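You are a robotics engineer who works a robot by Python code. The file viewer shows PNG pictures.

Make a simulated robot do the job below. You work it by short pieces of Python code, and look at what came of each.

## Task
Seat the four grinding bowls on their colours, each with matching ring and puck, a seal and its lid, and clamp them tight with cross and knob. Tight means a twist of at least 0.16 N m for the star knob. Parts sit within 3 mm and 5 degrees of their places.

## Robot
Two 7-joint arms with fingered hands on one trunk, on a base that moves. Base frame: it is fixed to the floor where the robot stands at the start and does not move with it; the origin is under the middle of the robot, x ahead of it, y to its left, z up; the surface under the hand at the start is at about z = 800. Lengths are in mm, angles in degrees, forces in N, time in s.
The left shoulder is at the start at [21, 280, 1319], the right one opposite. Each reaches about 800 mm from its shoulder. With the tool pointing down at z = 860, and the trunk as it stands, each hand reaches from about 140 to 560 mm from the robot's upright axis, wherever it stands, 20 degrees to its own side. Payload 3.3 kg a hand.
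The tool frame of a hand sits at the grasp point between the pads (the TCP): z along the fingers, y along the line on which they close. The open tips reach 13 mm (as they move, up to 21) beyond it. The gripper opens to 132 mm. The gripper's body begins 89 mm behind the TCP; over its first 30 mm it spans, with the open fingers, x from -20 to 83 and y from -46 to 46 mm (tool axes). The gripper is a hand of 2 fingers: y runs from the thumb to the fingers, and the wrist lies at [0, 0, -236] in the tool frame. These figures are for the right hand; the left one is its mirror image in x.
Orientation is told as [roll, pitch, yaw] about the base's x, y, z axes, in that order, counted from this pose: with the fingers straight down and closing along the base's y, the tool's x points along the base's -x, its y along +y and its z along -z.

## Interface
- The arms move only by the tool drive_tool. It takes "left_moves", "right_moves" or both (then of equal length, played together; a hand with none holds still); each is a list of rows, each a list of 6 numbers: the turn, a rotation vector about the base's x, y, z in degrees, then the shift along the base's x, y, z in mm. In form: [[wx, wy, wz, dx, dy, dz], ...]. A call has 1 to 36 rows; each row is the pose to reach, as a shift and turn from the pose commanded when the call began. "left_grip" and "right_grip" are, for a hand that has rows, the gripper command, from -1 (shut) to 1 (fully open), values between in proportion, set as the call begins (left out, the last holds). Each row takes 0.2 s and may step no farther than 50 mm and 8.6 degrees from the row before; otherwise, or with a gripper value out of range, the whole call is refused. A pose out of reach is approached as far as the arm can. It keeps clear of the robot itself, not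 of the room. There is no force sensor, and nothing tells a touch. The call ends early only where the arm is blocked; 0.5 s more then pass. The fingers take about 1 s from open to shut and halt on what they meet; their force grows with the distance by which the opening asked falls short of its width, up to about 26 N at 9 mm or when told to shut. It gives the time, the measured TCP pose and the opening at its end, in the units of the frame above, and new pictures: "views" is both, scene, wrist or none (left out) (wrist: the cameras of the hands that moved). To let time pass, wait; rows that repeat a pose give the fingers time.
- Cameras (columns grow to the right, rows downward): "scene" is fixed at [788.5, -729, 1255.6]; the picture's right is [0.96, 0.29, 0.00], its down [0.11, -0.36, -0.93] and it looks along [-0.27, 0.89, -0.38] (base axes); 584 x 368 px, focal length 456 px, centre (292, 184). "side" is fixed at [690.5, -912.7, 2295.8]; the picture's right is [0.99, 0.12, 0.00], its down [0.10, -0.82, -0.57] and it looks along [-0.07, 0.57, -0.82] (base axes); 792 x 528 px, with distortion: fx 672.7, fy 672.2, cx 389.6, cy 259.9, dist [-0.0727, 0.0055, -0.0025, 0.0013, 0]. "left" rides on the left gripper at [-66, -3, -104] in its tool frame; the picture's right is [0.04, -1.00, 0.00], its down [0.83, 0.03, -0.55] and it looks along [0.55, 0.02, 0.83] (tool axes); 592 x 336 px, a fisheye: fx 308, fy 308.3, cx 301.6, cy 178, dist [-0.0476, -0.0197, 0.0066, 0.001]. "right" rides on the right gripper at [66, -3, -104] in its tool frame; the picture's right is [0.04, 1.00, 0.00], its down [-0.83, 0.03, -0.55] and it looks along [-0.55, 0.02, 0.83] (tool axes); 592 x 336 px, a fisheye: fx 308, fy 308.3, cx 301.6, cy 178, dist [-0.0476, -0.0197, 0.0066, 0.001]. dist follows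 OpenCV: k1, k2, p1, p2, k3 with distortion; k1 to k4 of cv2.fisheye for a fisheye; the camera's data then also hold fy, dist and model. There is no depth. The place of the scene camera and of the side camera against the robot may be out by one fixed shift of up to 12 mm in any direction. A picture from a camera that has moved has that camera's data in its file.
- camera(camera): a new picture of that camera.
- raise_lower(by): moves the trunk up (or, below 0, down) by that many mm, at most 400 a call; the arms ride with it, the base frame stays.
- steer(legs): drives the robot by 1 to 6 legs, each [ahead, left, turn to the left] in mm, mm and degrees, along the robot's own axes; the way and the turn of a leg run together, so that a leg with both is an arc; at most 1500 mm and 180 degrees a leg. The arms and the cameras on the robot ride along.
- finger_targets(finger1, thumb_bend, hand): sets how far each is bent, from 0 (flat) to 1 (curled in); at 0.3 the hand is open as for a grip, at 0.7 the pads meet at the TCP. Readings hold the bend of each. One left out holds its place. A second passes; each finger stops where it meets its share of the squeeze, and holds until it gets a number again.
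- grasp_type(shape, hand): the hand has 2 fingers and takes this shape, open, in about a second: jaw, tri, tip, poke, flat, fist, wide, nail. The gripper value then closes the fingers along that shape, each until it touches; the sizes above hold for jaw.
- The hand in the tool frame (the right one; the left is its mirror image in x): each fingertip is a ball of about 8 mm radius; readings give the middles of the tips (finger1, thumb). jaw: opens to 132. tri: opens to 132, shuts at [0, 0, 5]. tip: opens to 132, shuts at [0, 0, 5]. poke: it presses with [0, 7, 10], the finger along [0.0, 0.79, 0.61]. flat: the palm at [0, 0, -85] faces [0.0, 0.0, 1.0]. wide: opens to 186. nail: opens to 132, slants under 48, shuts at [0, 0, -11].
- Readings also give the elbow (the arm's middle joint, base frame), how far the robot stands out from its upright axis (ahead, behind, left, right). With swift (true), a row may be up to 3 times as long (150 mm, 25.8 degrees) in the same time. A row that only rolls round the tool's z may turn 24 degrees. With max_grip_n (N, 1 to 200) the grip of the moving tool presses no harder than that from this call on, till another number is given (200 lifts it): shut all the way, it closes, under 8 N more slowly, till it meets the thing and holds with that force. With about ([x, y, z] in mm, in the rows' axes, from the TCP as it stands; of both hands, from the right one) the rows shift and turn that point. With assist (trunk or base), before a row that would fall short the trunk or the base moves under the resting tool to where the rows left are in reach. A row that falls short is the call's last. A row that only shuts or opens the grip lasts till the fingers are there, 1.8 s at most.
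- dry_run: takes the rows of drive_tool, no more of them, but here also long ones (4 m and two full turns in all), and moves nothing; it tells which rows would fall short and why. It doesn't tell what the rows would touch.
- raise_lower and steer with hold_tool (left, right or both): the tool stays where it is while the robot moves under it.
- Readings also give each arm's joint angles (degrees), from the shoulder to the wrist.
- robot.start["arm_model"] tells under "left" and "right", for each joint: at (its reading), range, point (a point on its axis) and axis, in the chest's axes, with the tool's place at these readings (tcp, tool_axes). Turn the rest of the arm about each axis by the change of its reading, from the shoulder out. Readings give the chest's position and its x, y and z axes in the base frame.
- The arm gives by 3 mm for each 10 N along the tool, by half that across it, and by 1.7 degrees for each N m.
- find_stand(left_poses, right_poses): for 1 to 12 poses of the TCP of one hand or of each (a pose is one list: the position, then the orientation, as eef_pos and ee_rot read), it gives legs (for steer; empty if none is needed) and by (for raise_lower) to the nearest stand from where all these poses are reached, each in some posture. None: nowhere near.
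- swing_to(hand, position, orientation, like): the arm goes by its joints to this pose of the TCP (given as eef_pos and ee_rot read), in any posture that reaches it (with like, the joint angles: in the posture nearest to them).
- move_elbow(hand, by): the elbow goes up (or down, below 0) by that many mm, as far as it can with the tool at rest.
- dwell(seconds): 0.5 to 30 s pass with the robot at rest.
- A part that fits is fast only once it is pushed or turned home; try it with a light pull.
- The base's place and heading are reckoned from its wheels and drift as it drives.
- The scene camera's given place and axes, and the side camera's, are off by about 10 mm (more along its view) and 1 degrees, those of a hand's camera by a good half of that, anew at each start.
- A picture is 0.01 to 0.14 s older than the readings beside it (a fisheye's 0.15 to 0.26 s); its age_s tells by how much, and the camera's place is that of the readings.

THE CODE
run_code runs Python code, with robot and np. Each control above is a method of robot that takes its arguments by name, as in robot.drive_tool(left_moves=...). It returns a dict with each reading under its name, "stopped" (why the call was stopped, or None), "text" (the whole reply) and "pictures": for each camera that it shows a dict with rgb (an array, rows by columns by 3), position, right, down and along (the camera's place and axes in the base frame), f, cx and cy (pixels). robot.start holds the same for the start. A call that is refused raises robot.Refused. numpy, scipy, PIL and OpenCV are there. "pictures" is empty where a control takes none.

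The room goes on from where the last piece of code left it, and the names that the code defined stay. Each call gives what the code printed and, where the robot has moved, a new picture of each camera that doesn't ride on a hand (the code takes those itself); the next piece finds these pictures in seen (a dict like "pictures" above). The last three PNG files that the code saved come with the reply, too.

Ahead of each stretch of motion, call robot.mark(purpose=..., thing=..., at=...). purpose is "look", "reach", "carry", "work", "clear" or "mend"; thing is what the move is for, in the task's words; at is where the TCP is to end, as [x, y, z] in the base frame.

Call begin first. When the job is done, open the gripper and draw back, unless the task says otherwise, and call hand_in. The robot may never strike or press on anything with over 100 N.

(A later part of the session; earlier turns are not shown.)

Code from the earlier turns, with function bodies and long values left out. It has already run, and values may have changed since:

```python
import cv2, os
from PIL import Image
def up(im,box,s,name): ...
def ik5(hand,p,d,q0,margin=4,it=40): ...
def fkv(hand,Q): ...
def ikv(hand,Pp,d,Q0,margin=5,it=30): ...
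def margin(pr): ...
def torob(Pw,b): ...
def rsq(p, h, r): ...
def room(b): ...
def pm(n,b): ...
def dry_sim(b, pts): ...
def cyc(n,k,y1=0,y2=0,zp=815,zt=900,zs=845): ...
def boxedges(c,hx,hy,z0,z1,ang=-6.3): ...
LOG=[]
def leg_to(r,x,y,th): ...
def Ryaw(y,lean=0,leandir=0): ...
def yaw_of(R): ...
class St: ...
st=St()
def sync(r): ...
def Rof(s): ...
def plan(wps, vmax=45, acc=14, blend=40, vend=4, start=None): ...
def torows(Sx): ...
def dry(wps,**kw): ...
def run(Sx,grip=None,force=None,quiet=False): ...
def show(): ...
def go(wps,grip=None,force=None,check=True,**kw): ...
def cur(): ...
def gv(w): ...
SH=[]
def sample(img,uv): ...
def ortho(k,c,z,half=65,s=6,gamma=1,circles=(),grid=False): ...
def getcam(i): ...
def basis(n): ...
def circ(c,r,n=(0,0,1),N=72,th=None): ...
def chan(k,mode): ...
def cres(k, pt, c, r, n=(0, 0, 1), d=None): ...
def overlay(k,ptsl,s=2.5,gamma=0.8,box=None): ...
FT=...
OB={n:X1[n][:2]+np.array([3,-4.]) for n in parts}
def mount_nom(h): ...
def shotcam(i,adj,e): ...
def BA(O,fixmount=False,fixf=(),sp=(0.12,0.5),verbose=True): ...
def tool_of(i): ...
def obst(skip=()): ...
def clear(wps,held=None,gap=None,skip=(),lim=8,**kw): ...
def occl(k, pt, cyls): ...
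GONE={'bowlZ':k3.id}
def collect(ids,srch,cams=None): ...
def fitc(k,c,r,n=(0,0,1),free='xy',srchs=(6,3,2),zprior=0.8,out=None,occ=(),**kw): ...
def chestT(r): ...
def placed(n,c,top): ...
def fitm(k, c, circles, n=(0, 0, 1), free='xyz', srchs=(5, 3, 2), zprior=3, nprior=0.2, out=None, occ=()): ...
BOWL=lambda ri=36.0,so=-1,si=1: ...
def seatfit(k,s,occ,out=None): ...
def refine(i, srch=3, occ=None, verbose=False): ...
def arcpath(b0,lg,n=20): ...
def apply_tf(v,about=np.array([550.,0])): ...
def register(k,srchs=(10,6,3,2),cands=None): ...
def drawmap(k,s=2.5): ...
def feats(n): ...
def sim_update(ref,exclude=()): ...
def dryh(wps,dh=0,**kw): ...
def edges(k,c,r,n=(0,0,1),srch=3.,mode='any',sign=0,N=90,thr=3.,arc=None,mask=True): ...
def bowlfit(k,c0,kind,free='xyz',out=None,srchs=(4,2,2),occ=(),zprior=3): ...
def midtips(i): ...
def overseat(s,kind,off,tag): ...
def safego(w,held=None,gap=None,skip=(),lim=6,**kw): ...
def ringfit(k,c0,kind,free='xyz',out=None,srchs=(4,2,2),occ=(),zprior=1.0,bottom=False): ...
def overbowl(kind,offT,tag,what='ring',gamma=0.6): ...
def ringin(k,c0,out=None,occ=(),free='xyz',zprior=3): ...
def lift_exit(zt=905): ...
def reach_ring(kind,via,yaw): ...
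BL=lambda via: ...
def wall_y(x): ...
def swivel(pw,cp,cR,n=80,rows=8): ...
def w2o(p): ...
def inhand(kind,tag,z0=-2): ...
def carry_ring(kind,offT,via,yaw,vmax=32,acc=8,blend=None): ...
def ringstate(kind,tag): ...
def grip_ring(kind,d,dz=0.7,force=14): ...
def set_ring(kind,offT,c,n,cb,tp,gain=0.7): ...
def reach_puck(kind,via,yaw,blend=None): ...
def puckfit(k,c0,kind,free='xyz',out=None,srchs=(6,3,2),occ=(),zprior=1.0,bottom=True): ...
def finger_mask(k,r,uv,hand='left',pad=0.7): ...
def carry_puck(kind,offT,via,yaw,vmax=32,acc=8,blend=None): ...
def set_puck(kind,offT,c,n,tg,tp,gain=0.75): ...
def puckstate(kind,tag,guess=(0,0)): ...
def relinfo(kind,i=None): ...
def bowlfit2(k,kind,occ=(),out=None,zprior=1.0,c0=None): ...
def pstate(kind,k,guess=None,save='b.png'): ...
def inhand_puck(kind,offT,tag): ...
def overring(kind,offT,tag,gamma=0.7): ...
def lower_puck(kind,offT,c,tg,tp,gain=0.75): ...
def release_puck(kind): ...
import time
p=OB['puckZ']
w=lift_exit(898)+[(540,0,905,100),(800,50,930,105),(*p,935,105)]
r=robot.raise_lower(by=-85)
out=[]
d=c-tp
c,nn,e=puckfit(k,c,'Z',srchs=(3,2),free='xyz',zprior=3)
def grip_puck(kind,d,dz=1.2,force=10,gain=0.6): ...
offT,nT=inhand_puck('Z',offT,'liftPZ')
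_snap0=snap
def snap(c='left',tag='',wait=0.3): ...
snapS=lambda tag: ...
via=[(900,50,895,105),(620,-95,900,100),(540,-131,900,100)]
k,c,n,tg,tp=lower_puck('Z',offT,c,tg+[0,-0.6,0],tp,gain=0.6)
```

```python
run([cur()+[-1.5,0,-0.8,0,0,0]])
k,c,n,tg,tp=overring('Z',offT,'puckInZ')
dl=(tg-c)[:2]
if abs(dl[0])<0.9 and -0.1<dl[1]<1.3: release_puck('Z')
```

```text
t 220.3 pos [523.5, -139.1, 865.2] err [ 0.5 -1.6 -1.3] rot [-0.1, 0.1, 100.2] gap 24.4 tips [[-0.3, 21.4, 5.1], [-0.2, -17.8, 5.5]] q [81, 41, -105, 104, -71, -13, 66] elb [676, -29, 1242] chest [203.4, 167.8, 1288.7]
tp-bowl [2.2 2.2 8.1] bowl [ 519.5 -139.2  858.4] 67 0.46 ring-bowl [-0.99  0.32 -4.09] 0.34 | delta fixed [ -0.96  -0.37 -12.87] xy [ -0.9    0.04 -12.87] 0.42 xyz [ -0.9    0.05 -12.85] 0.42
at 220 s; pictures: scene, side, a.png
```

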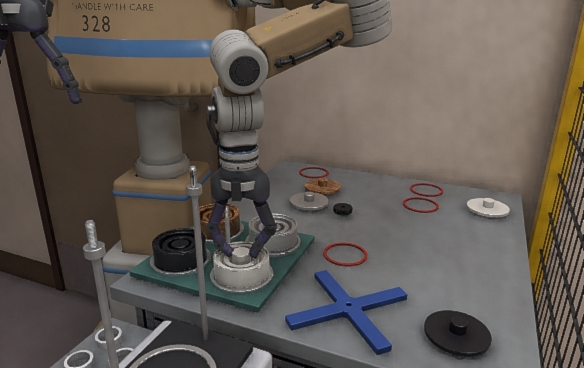

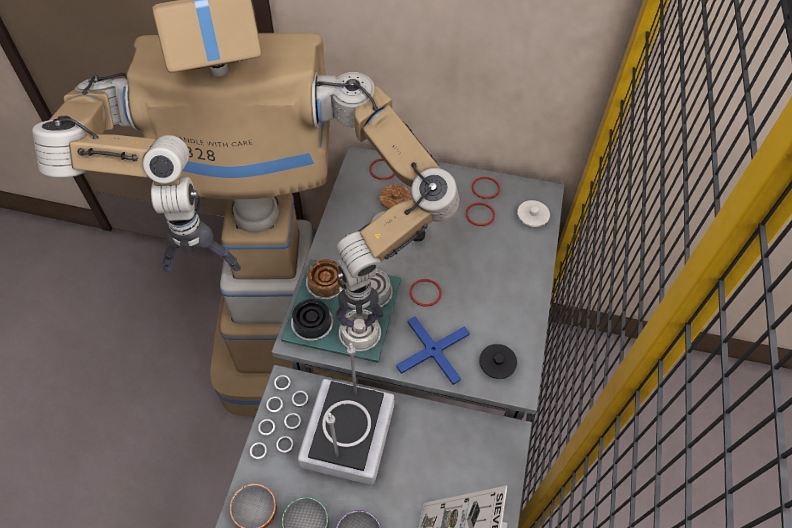

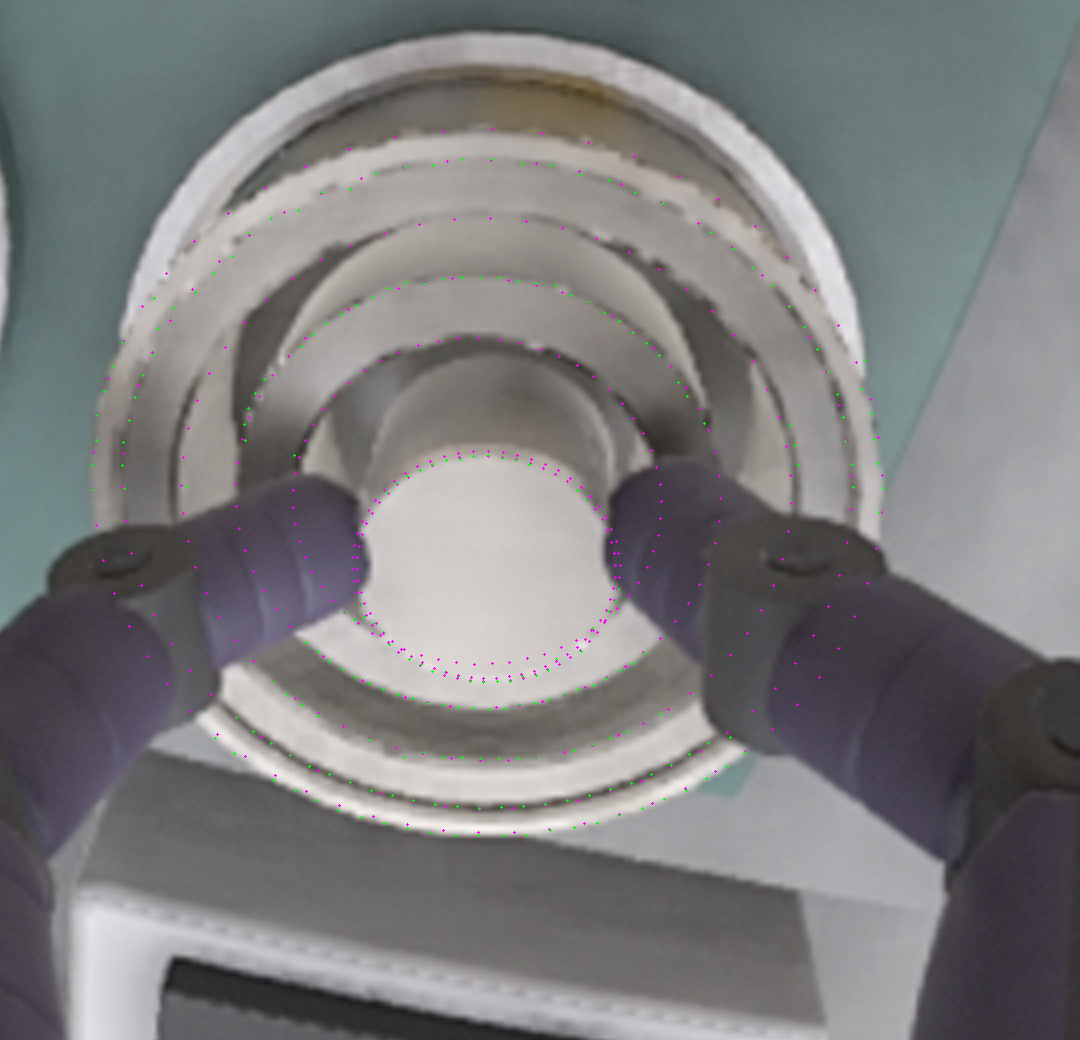

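```python
run([cur()+[-0.6,-1.1,0.3,0,0,0]])
k,c,n,tg,tp=overring('Z',offT,'puckInZ')
dl=(tg-c)[:2]
if abs(dl[0])<1.0 and -0.1<dl[1]<1.8: release_puck('Z')
```

```text
t 220.9 pos [522.3, -138.9, 866.1] err [-0.1 -0.3 -0.7] rot [-0.1, 0.1, 100.2] gap 24.4 tips [[-0.3, 21.4, 5.1], [-0.2, -17.8, 5.5]] q [81, 41, -105, 104, -71, -12, 66] elb [673, -28, 1243] chest [203.4, 167.8, 1288.8]
tp-bowl [0.8 1.2 7.5] bowl [ 520.5 -140.4  858.5] 70 0.49 ring-bowl [-0.98  0.25 -4.19] 0.26 | delta fixed [  0.39   0.6  -12.29] xy [  0.35   1.   -12.29] 0.33 xyz [  0.36   1.   -12.28] 0.33
t 221.9 pos [523.3, -138.8, 865.1] err [ 0.9 -0.2 -1.7] rot [-0.1, 0.1, 100.2] gap 31.7 tips [[-0.6, 24.2, 4.2], [0.0, -24.5, 5.2]] q [81, 41, -105, 104, -71, -12, 66] elb [673, -28, 1243] chest [203.3, 167.9, 1288.8]
bowl [ 521.93 -139.33  859.59] 63 0.59 tp-bowl [0.74 0.34 8.12] ring-bowl [-0.84  0.46 -3.9 ] 0.2 puck-bowl [-2.15 -0.43 -3.9 ] 0.42
at 222 s; pictures: scene, side, a.png, b.png
```

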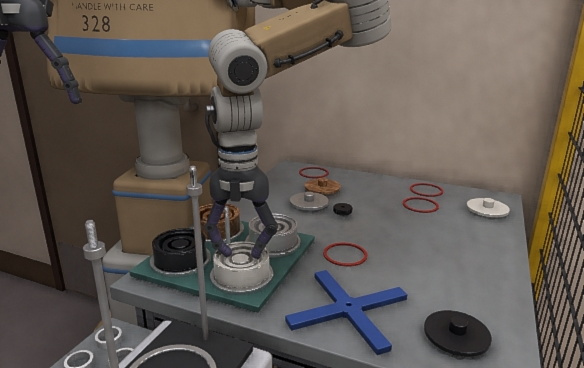

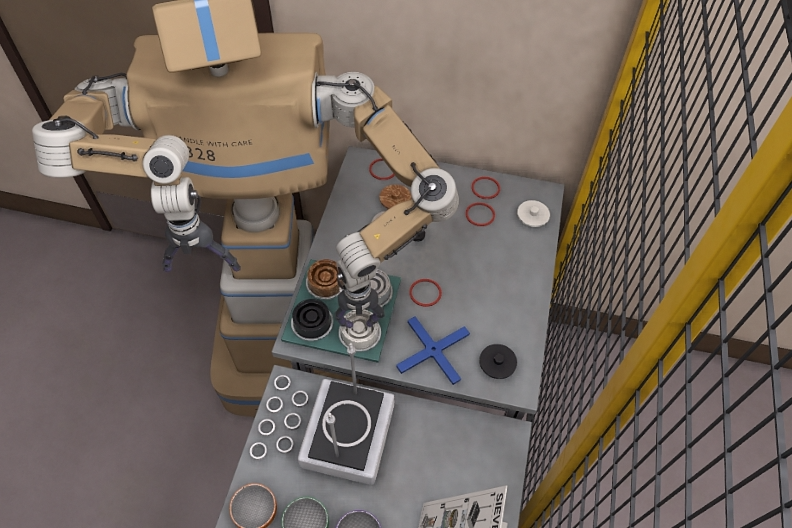

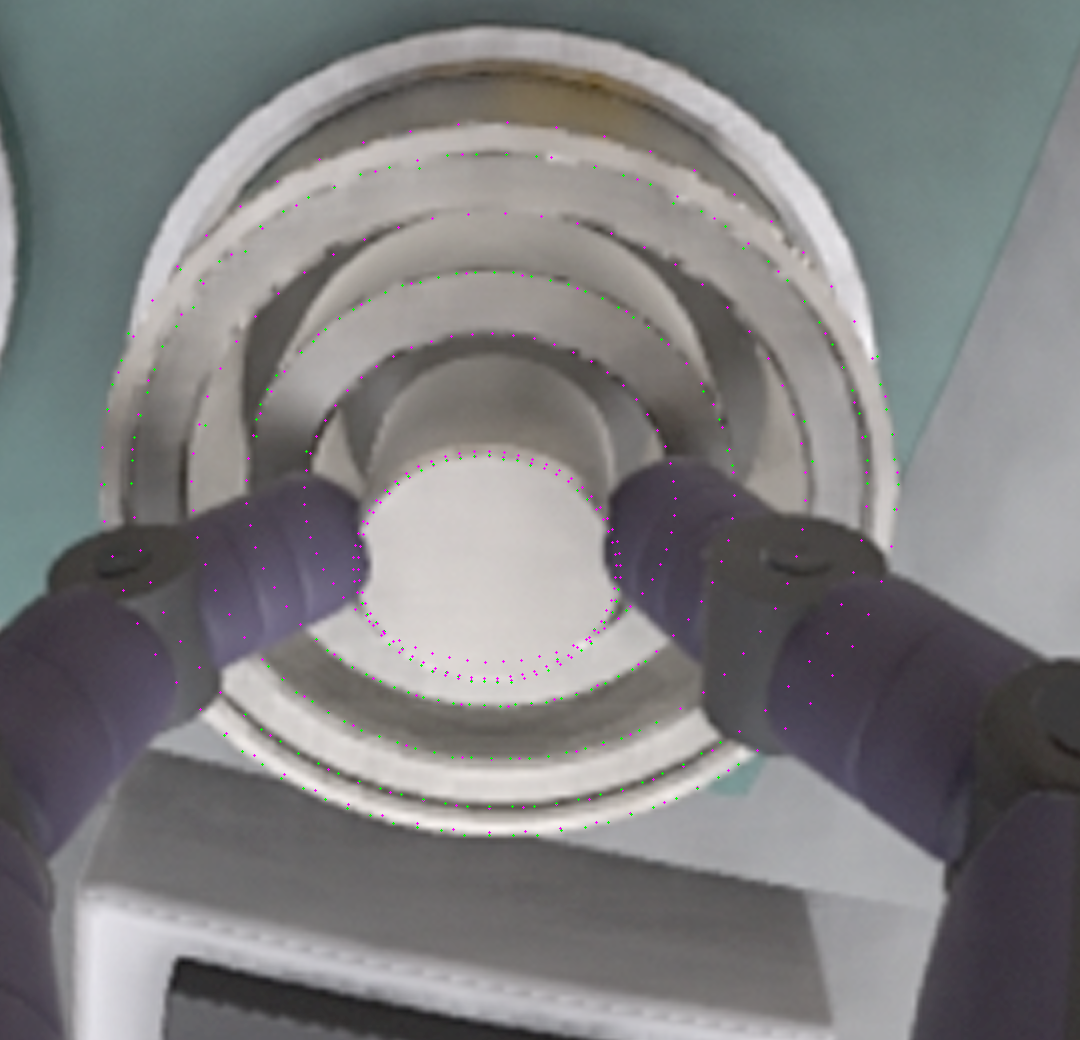

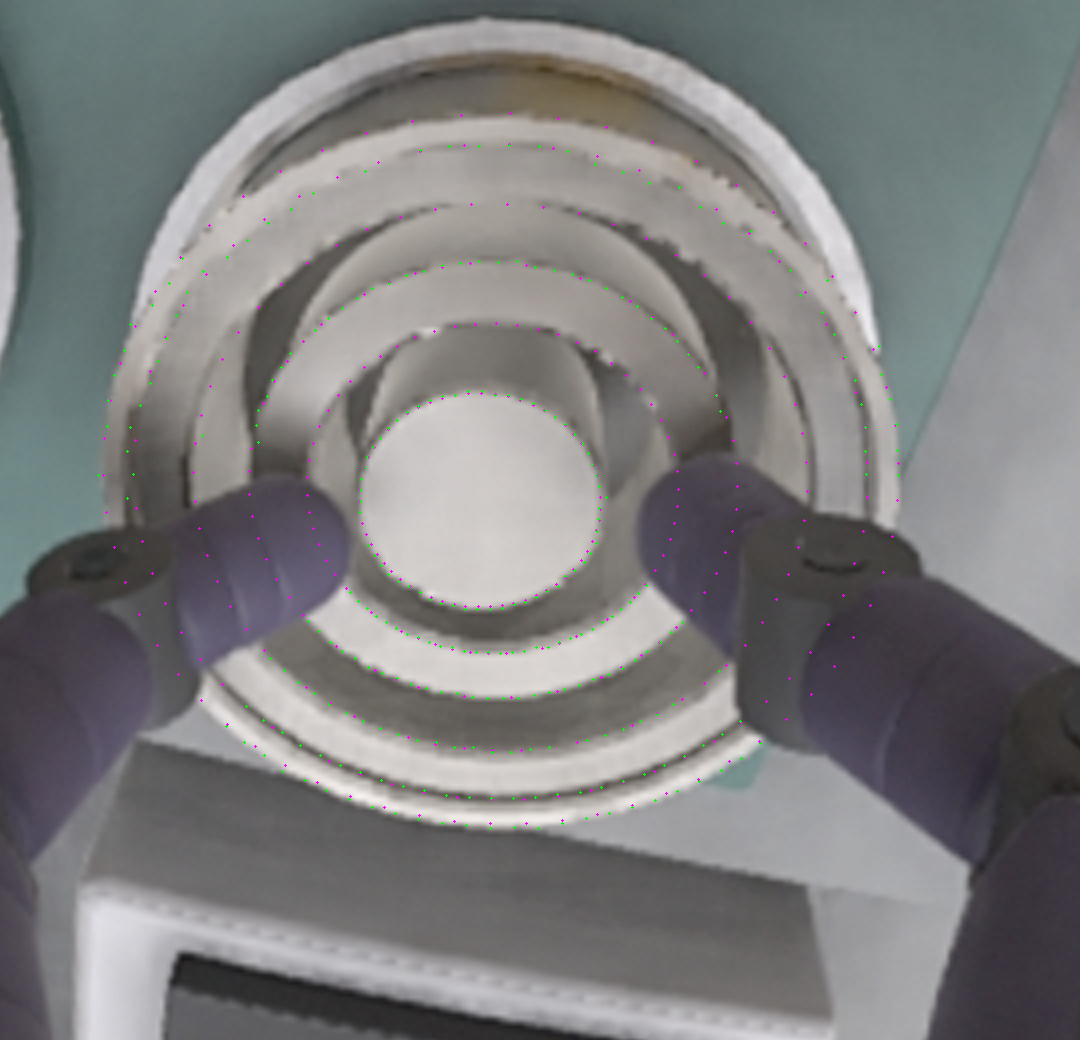

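```python
robot.mark(purpose='mend',thing='zirconia puck',at=list(st.p))
run([cur()+[0,0,-0.5,0,0,0]],grip=gv(20.5))
k=snap(tag='Z nudge',wait=0.6); pstate('Z',k,guess=np.array([-1,-0.4]))
cb,sc,eb=bowlfit2(k,'Z'); cs=fitc(k,[*cb[:2],cb[2]-858.3+FT['seatO'][1]],FT['seatO'][0],free='xy',srchs=(4,3,2),sign=-1,occ=[(cb[:2],46.5,cb[2]-33,cb[2]+1)]); print('bowl-seat',(cb-cs[0]).round(2))
```

```text
t 222.8 pos [522.7, -136.9, 865.3] err [ 0.3  1.7 -1. ] rot [-0.1, 0.1, 100.2] gap 19.1 tips [[-0.6, 15.8, 5.1], [-0.1, -17.9, 4.5]] q [81, 41, -105, 104, -71, -13, 66] elb [673, -28, 1243] chest [203.3, 167.9, 1288.7]
bowl [ 521.58 -139.35  857.05] 64 0.58 tp-bowl [0.43 0.89 7.48] ring-bowl [-0.84  0.32 -4.03] 0.23 puck-bowl [-2.06 -0.53 -4.03] 0.37
bowl-seat [ 0.38  0.4  34.91]
at 223 s; pictures: scene, side, b.png
```

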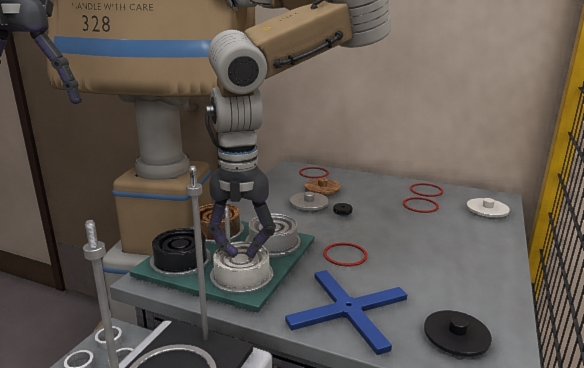

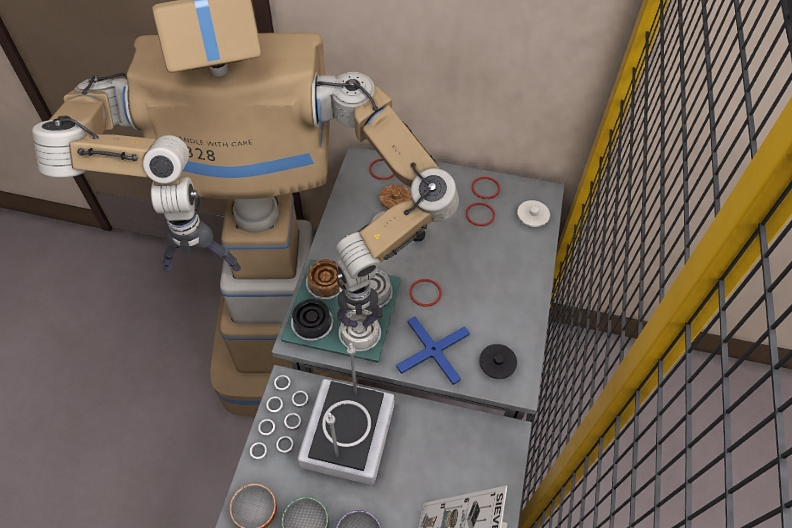

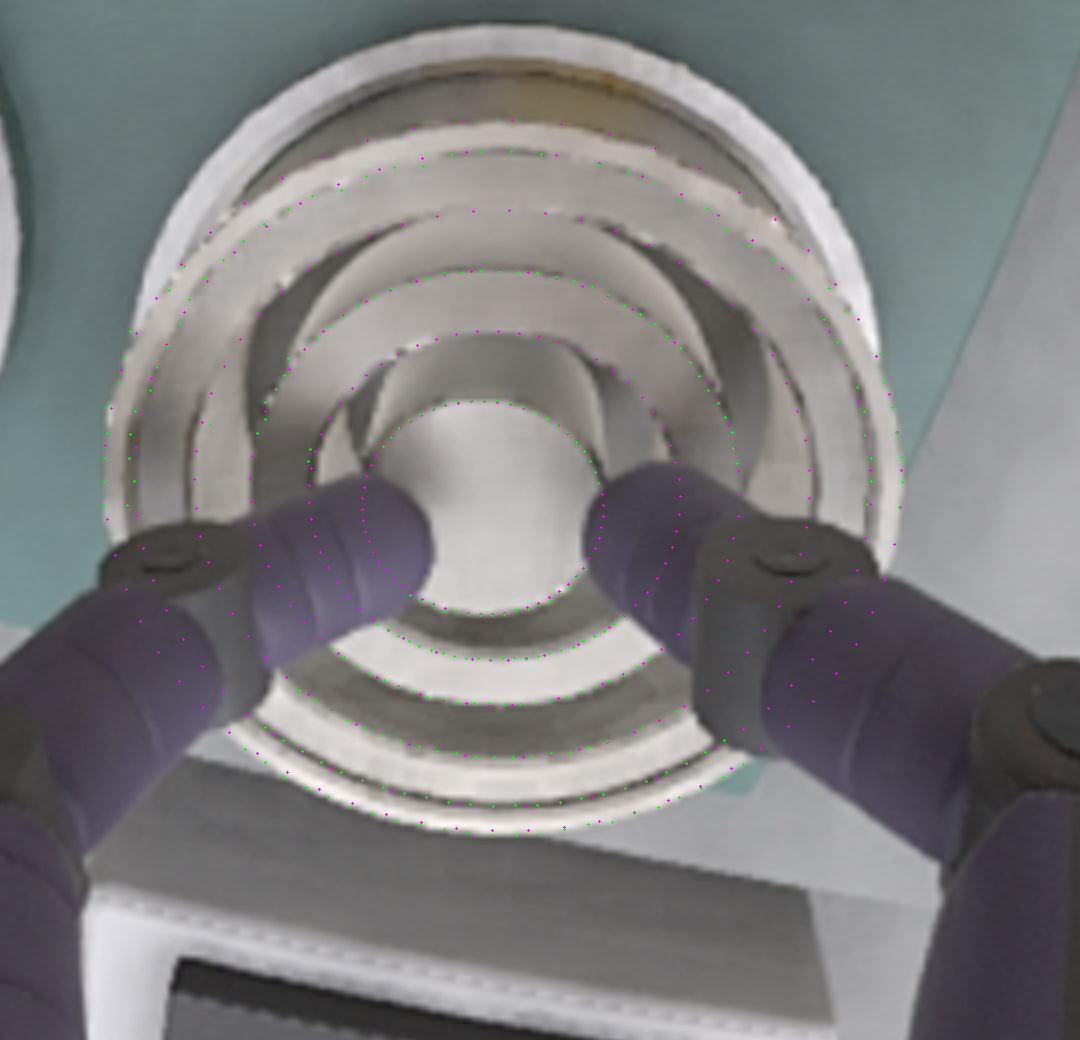

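```python
robot.mark(purpose='clear',thing='zirconia puck',at=[*st.p[:2],950])
r=robot.raise_lower(by=85); sync(r); st.yaw=100.; st.tilt=np.zeros(2); show(); print(r['stopped'])
k=snap(tag='Z done'); pstate('Z',k,guess=np.array([-2,-0.4]),save=None)
G=np.array([[r['left_finger_gap'],r['left_fingertips'][0][1],r['left_fingertips'][0][2],r['left_fingertips'][1][1],r['left_fingertips'][1][2]] for r in LOG])
for lo,hi in [(50,70),(70,85),(85,95),(95,120)]:
    m=(G[:,0]>lo)&(G[:,0]<=hi)
    if m.any(): print(lo,hi,m.sum(),G[m].mean(0).round(2))
i=[j for j,s in enumerate(SH) if s['tag']=='atPA'][-1]; k2=getcam(i)
up(k2.rgb,(190,110,480,310),5,'a.png')
Image.fromarray(overlay(k,[],s=2.5)).save('b.png')
```

```text
t 224.4 pos [521.5, -138.6, 948.6] err [0. 0. 0.] rot [-0.1, 0.1, 100.2] gap 20.0 tips [[0.4, 18.6, 4.9], [-0.2, -18.6, 4.9]] q [67, 41, -84, 101, -84, -19, 62] elb [676, -16, 1286] chest [203.6, 169.0, 1377.2]
None
bowl [ 521.71 -140.61  859.37] 130 0.3 tp-bowl [ 0.35  0.55 90.85] ring-bowl [-0.73  0.69 -3.4 ] 0.3 puck-bowl [-2.09 -0.44 -3.4 ] 0.58
50 70 34 [ 57.35  37.01   4.92 -36.89   4.37]
70 85 15 [ 81.33  48.38   5.65 -52.75   4.91]
85 95 1 [ 85.2  50.6   5.2 -56.6   5.5]
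95 120 11 [115.5   65.28   5.48 -66.9    5.25]
at 224 s; pictures: scene, side, a.png, b.png
```

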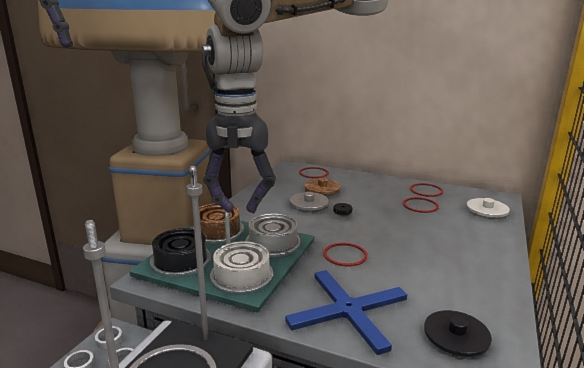

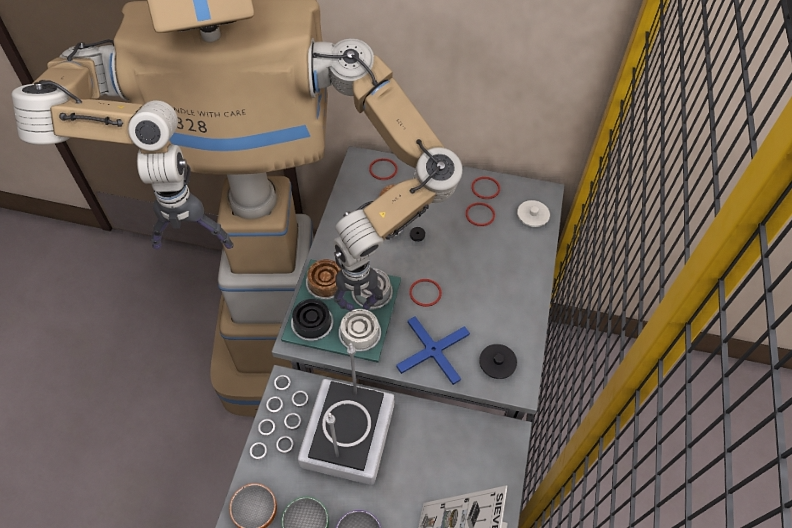

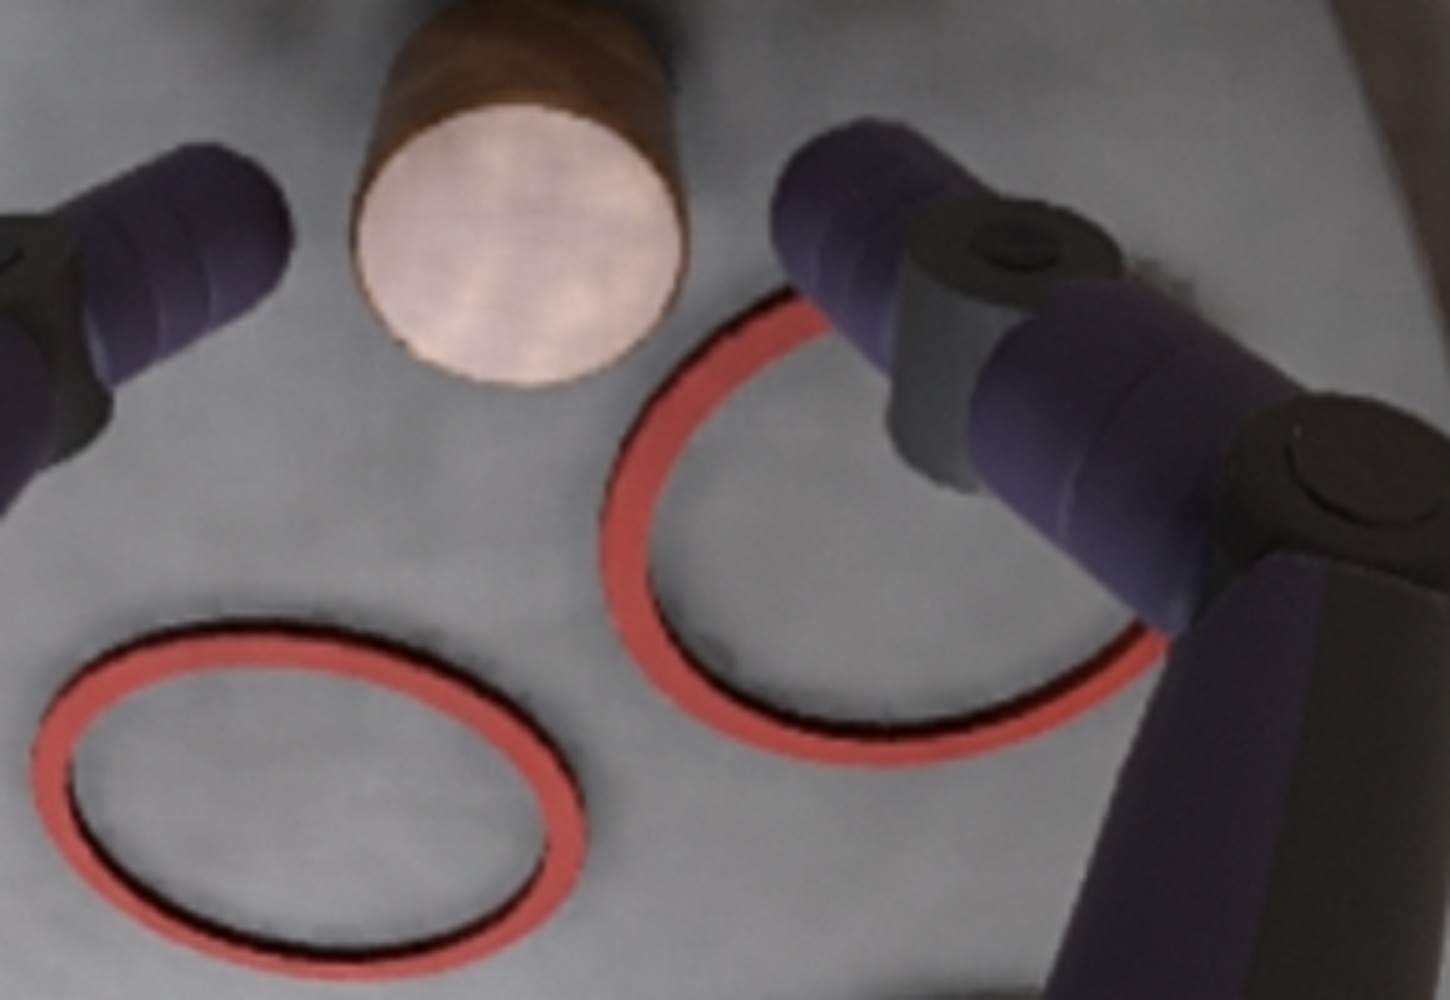

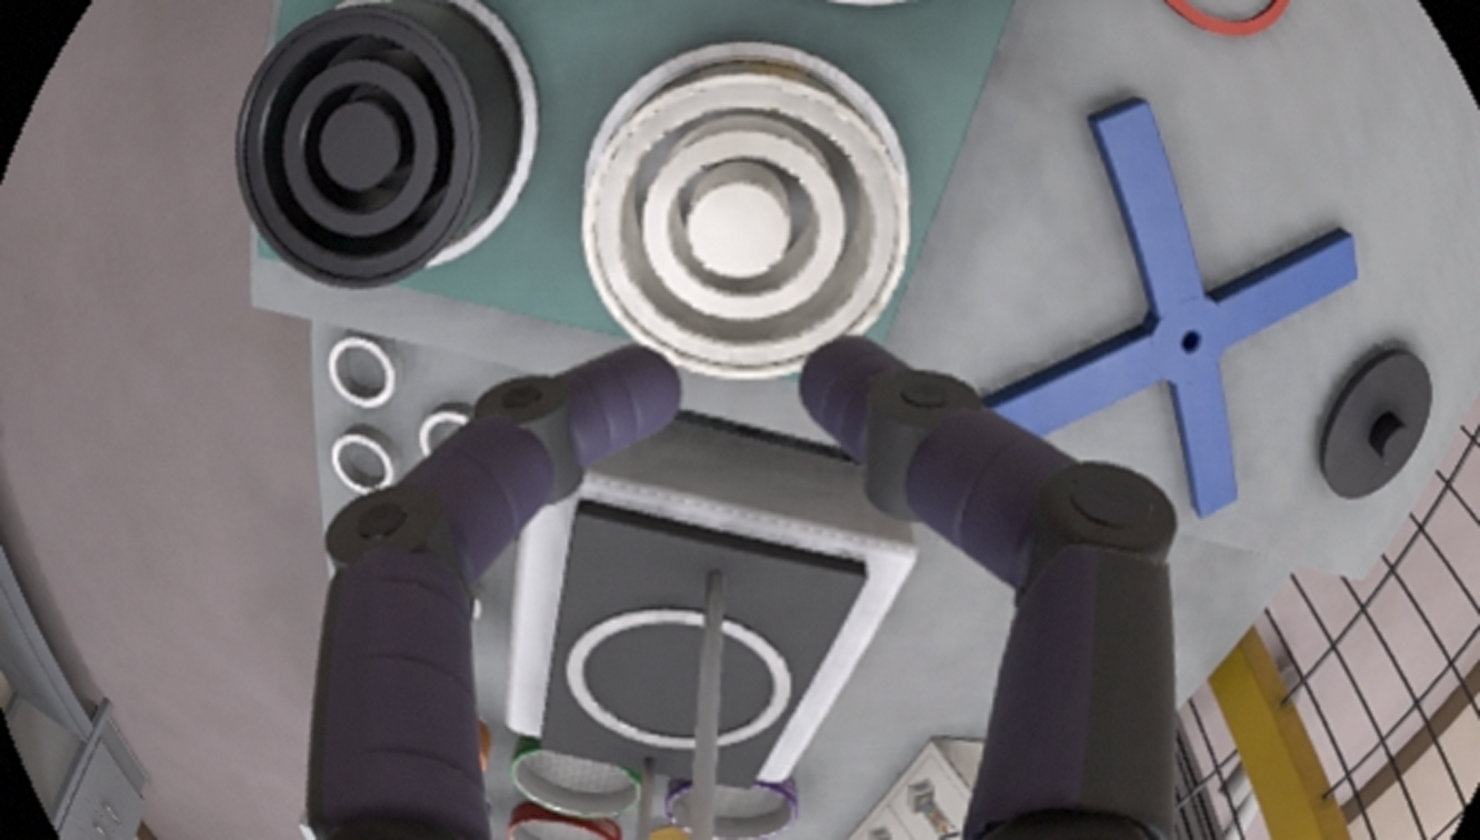

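```python
import matplotlib; matplotlib.use('Agg'); import matplotlib.pyplot as plt
def sealfit(k,c0,free='xy',out=None,srchs=(10,5,3),occ=(),zprior=2,n=(0,0,1)):
    return fitm(k,c0,[(38.7,0,dict(mode='red',N=120))],n=n,free=free,srchs=srchs,out=out,occ=occ,zprior=zprior)
fig,ax=plt.subplots(2,3,figsize=(16,9))
for col,(tag,s) in enumerate([('atPA','seal2'),('atPA','seal3'),('atPN','seal2')]):
    i=[j for j,x in enumerate(SH) if x['tag']==tag][-1]; k2=getcam(i)
    c,n,e=sealfit(k2,[*OB[s],804.5]); c2,n,e2=sealfit(k2,c,free='xyz',zprior=10,srchs=(3,)); print(tag,s,c.round(1),e,c2.round(1),e2)
    v=(c-k2.t)[:2]; az=np.arctan2(v[1],v[0])
    for row,sg in enumerate((1,-1)):
        rr=np.arange(28,50,0.1); prof=[]
        for a in az+np.radians(np.linspace(-12,12,13)):
            P=c+sg*np.c_[rr*np.cos(a),rr*np.sin(a),0*rr]; prof.append(sample(k2.rgb.astype(np.float32),k2.proj(P)[None])[0])
        prof=np.mean(prof,0); P=c+sg*38.7*np.array([np.cos(az),np.sin(az),0]); tan=np.linalg.norm((P-k2.t)[:2])/(k2.t[2]-P[2])
        for j,cl in enumerate('rgb'): ax[row,col].plot(rr,prof[:,j],cl)
        ax[row,col].set_title(f'{tag} {s} {"far" if sg>0 else "near"} tan={tan:.2f}'); ax[row,col].grid(True); ax[row,col].set_xticks(range(28,51,2))
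plt.tight_layout(); plt.savefig('a.png',dpi=90)
```

```text
Traceback (most recent call last):
  File "code124", line 1, in <module>
    import matplotlib; matplotlib.use('Agg'); import matplotlib.pyplot as plt
    ^^^^^^^^^^^^^^^^^
ModuleNotFoundError: No module named 'matplotlib'
at 224 s; pictures: none, as the robot has not moved
```

```python
def sealfit(k,c0,free='xy',out=None,srchs=(10,5,3),occ=(),zprior=2,n=(0,0,1)):
    return fitm(k,c0,[(38.7,0,dict(mode='red',N=120))],n=n,free=free,srchs=srchs,out=out,occ=occ,zprior=zprior)
def profplot(k2,c,title,r0=28,r1=50,azs=None,R=38.7):
    v=(c-k2.t)[:2]; az=np.arctan2(v[1],v[0]); ims=[]
    for sg,a0 in (azs or [('far',az),('near',az+np.pi)]):
        rr=np.arange(r0,r1,0.1); prof=[]
        for a in a0+np.radians(np.linspace(-12,12,13)):
            P=c+np.c_[rr*np.cos(a),rr*np.sin(a),0*rr]; prof.append(sample(k2.rgb,k2.proj(P)[None])[0].astype(float))
        prof=np.mean(prof,0); P=c+R*np.array([np.cos(a0),np.sin(a0),0]); tan=((P-k2.t)[:2]@[np.cos(a0),np.sin(a0)])/(k2.t[2]-P[2])
        im=np.full((400,520,3),255,np.uint8); X=lambda r:(r-r0)/(r1-r0)*500+10
        for g in range(r0,r1+1,2): cv2.line(im,(int(X(g)),20),(int(X(g)),380),(200,200,200),1); cv2.putText(im,str(g),(int(X(g))-9,395),0,0.4,(0,0,0))
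        for j,cl in enumerate([(255,0,0),(0,160,0),(0,0,255)]): cv2.polylines(im,[np.c_[X(rr),380-prof[:,j]*1.45].astype(np.int32)],False,cl,1)
        cv2.putText(im,f'{title} {sg} tan={tan:.2f} z={c[2]:.1f}',(10,14),0,0.5,(0,0,0)); ims.append(im)
    return np.vstack(ims)
ims=[]
for col,(tag,s) in enumerate([('atPA','seal2'),('atPA','seal3'),('atPN','seal2')]):
    i=[j for j,x in enumerate(SH) if x['tag']==tag][-1]; k2=getcam(i)
    c,n,e=sealfit(k2,[*OB[s],804.5]); c2,n,e2=sealfit(k2,c,free='xyz',zprior=10,srchs=(3,)); print(tag,s,c.round(1),e,c2.round(1),e2)
    ims.append(profplot(k2,c,tag+s))
Image.fromarray(np.hstack(ims)).save('a.png')
```

```text
atPA seal2 [813.6 279.8 804.5] 0.21 [813.2 280.4 805. ] 0.07
atPA seal3 [828.2 380.8 804.5] 0.16 [827.3 381.5 805.6] 0.14
atPN seal2 [813.7 279.9 804.5] 0.22 [813.5 279.9 804.8] 0.22
at 224 s; pictures: a.png
```

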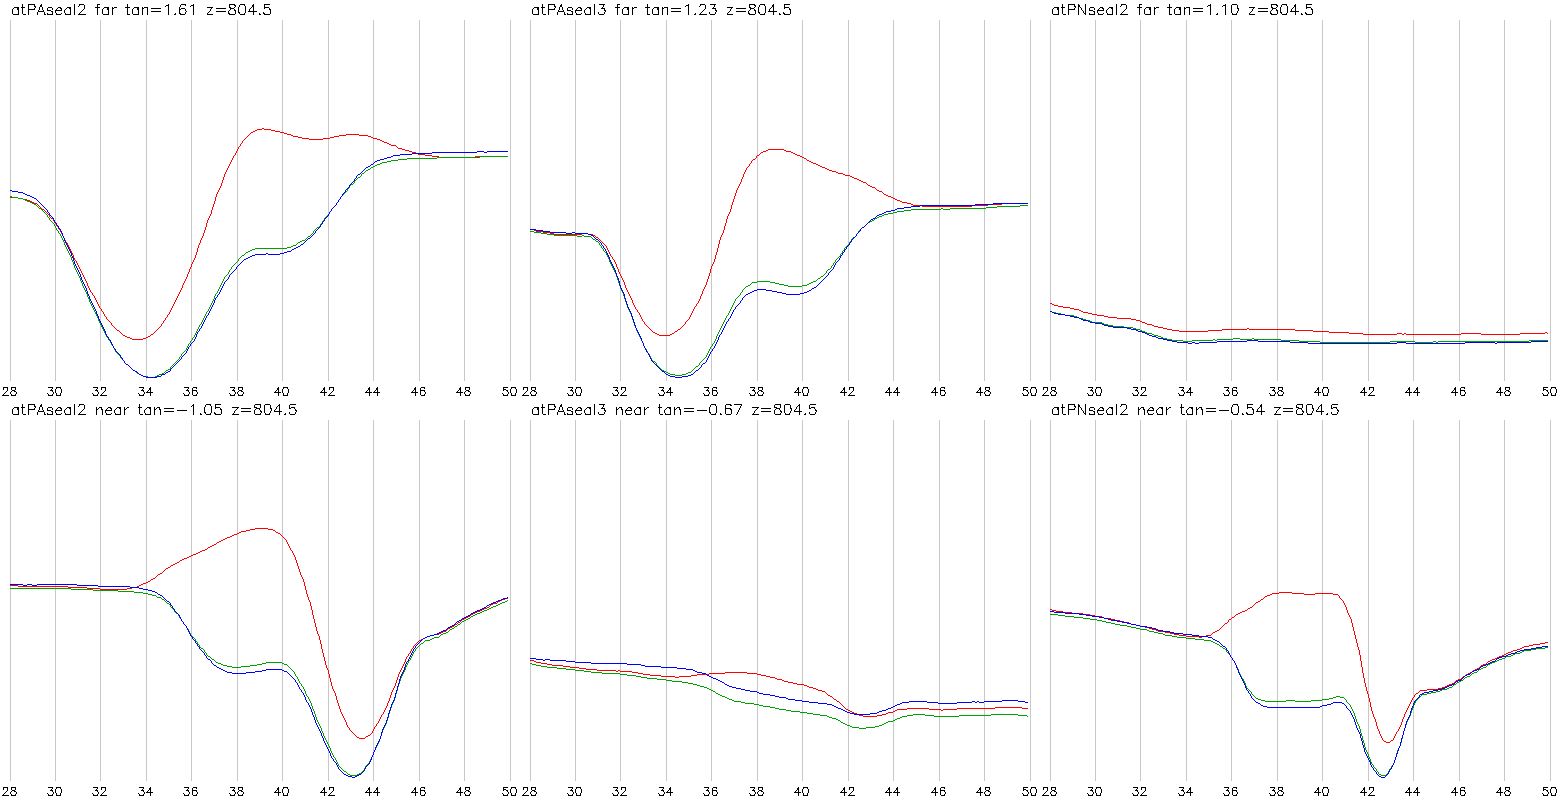

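```python
p=OB['seal1']; yaw=100
ydir=Ryaw(yaw)[:,1]; print(ydir.round(2))
# pinch on the side of the seal that lies away from the holder (+x), the seal then hangs towards -x
for sg in (1,-1): print(sg,(p+sg*38.9*ydir[:2]).round(1))
r=robot.grasp_type(shape='nail',hand='left'); st.r=r; LOG.append(r); print(r['text'][:420])
k=snap(tag='nail open'); Image.fromarray(overlay(k,[],s=2.5)).save('b.png')
```

```text
[-0.98 -0.17  0.  ]
1 [638.9  -2. ]
-1 [715.5  11.5]
time: 225.3
left_eef_pos: [521.9, -139.2, 948.7]
left_ee_rot: [-0.1, 0.1, 100.2]
left_finger_gap: 122.6
left_shape: nail
left_bend: [0.31, 0.33]
left_fingertips: [[-0.3, 71.6, 6.0], [0.2, -71.0, 6.1]]
left_joint angles: [66.8, 41.5, -84.1, 100.9, -83.5, -19.2, 61.6]
left_elbow: [676.1, -16.0, 1286.2]
right_eef_pos: [194.1, -169.9, 1195.5]
right_ee_rot: [-0.1, 0.1, -83.8]
right_finger_gap: 132.0
right_shape: jaw
right
at 225 s; pictures: scene, side, b.png
```

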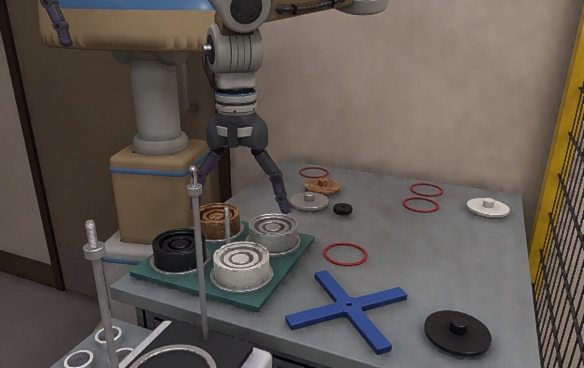

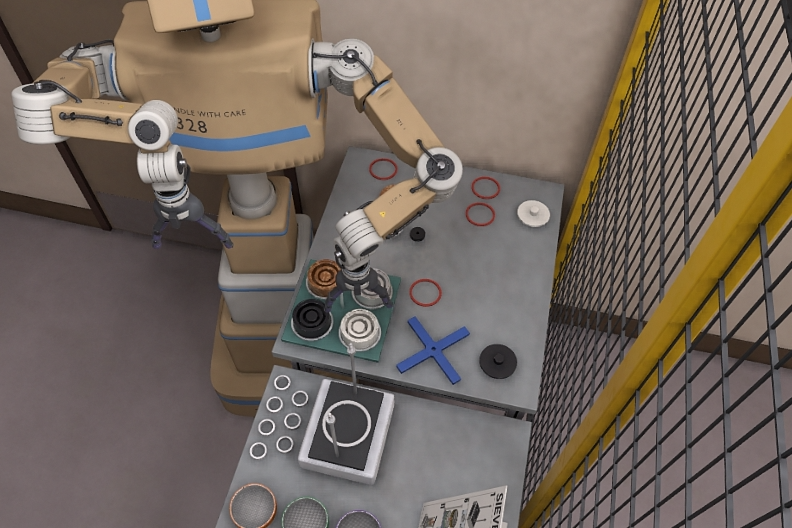

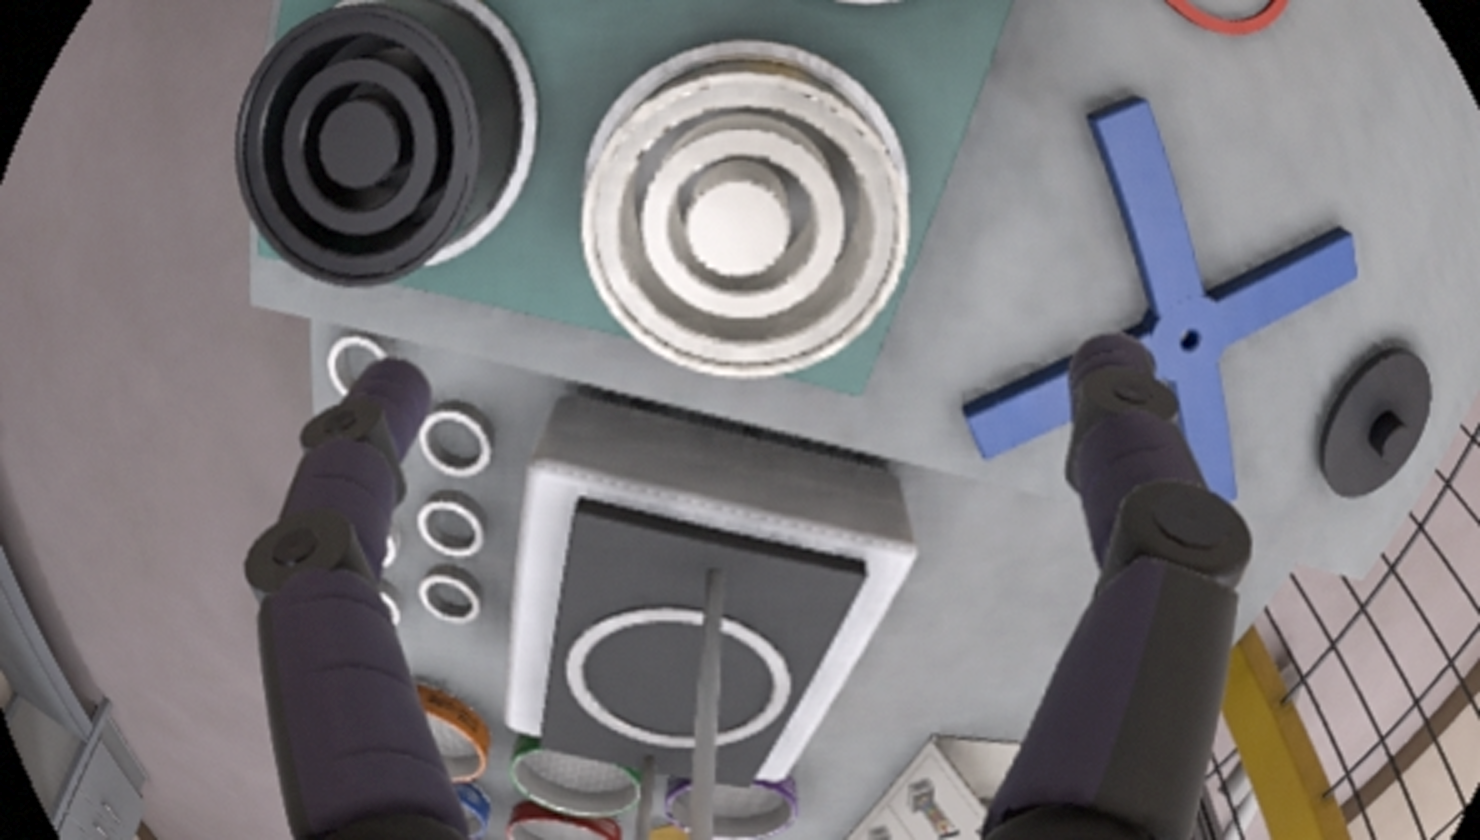

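```python
t=p-38.9*ydir[:2]
robot.mark(purpose='reach',thing='seal',at=[*t,800])
w=[(640,-50,935,100),(*t,860,100),(*t,822,100)]
safego(w,gap=100,skip=['seal1'],blend=[60,30],grip=gv(18),force=200)
k=snap(tag='hoverSeal1'); tp,tR=tool_of(k.id); out=[]
c,n,e=sealfit(k,[*p,803.8],out=out); c2,n,e2=sealfit(k,c,free='xyz',zprior=10,srchs=(3,)); print(c.round(2),e,c2.round(2),e2,'tp',tp.round(1))
Image.fromarray(overlay(k,out,s=2.5)).save('a.png'); up(k.rgb,(220,100,380,220),8,'b.png')
```

```text
t 227.9 pos [717.3, 13.9, 820.7] err [ 1.8  2.4 -1.3] rot [0.1, 0.0, 99.7] gap 20.1 tips [[0.2, 17.0, -11.2], [-0.3, -19.1, -11.0]] q [48, 71, -103, 91, -36, -13, 18] elb [752, 128, 1294] chest [205.2, 172.3, 1375.7]
[674.3    2.89 803.8 ] 1.24 [674.78   3.2  805.3 ] 0.34 tp [715.1  13.4 822.8]
at 228 s; pictures: scene, side, a.png, b.png
```

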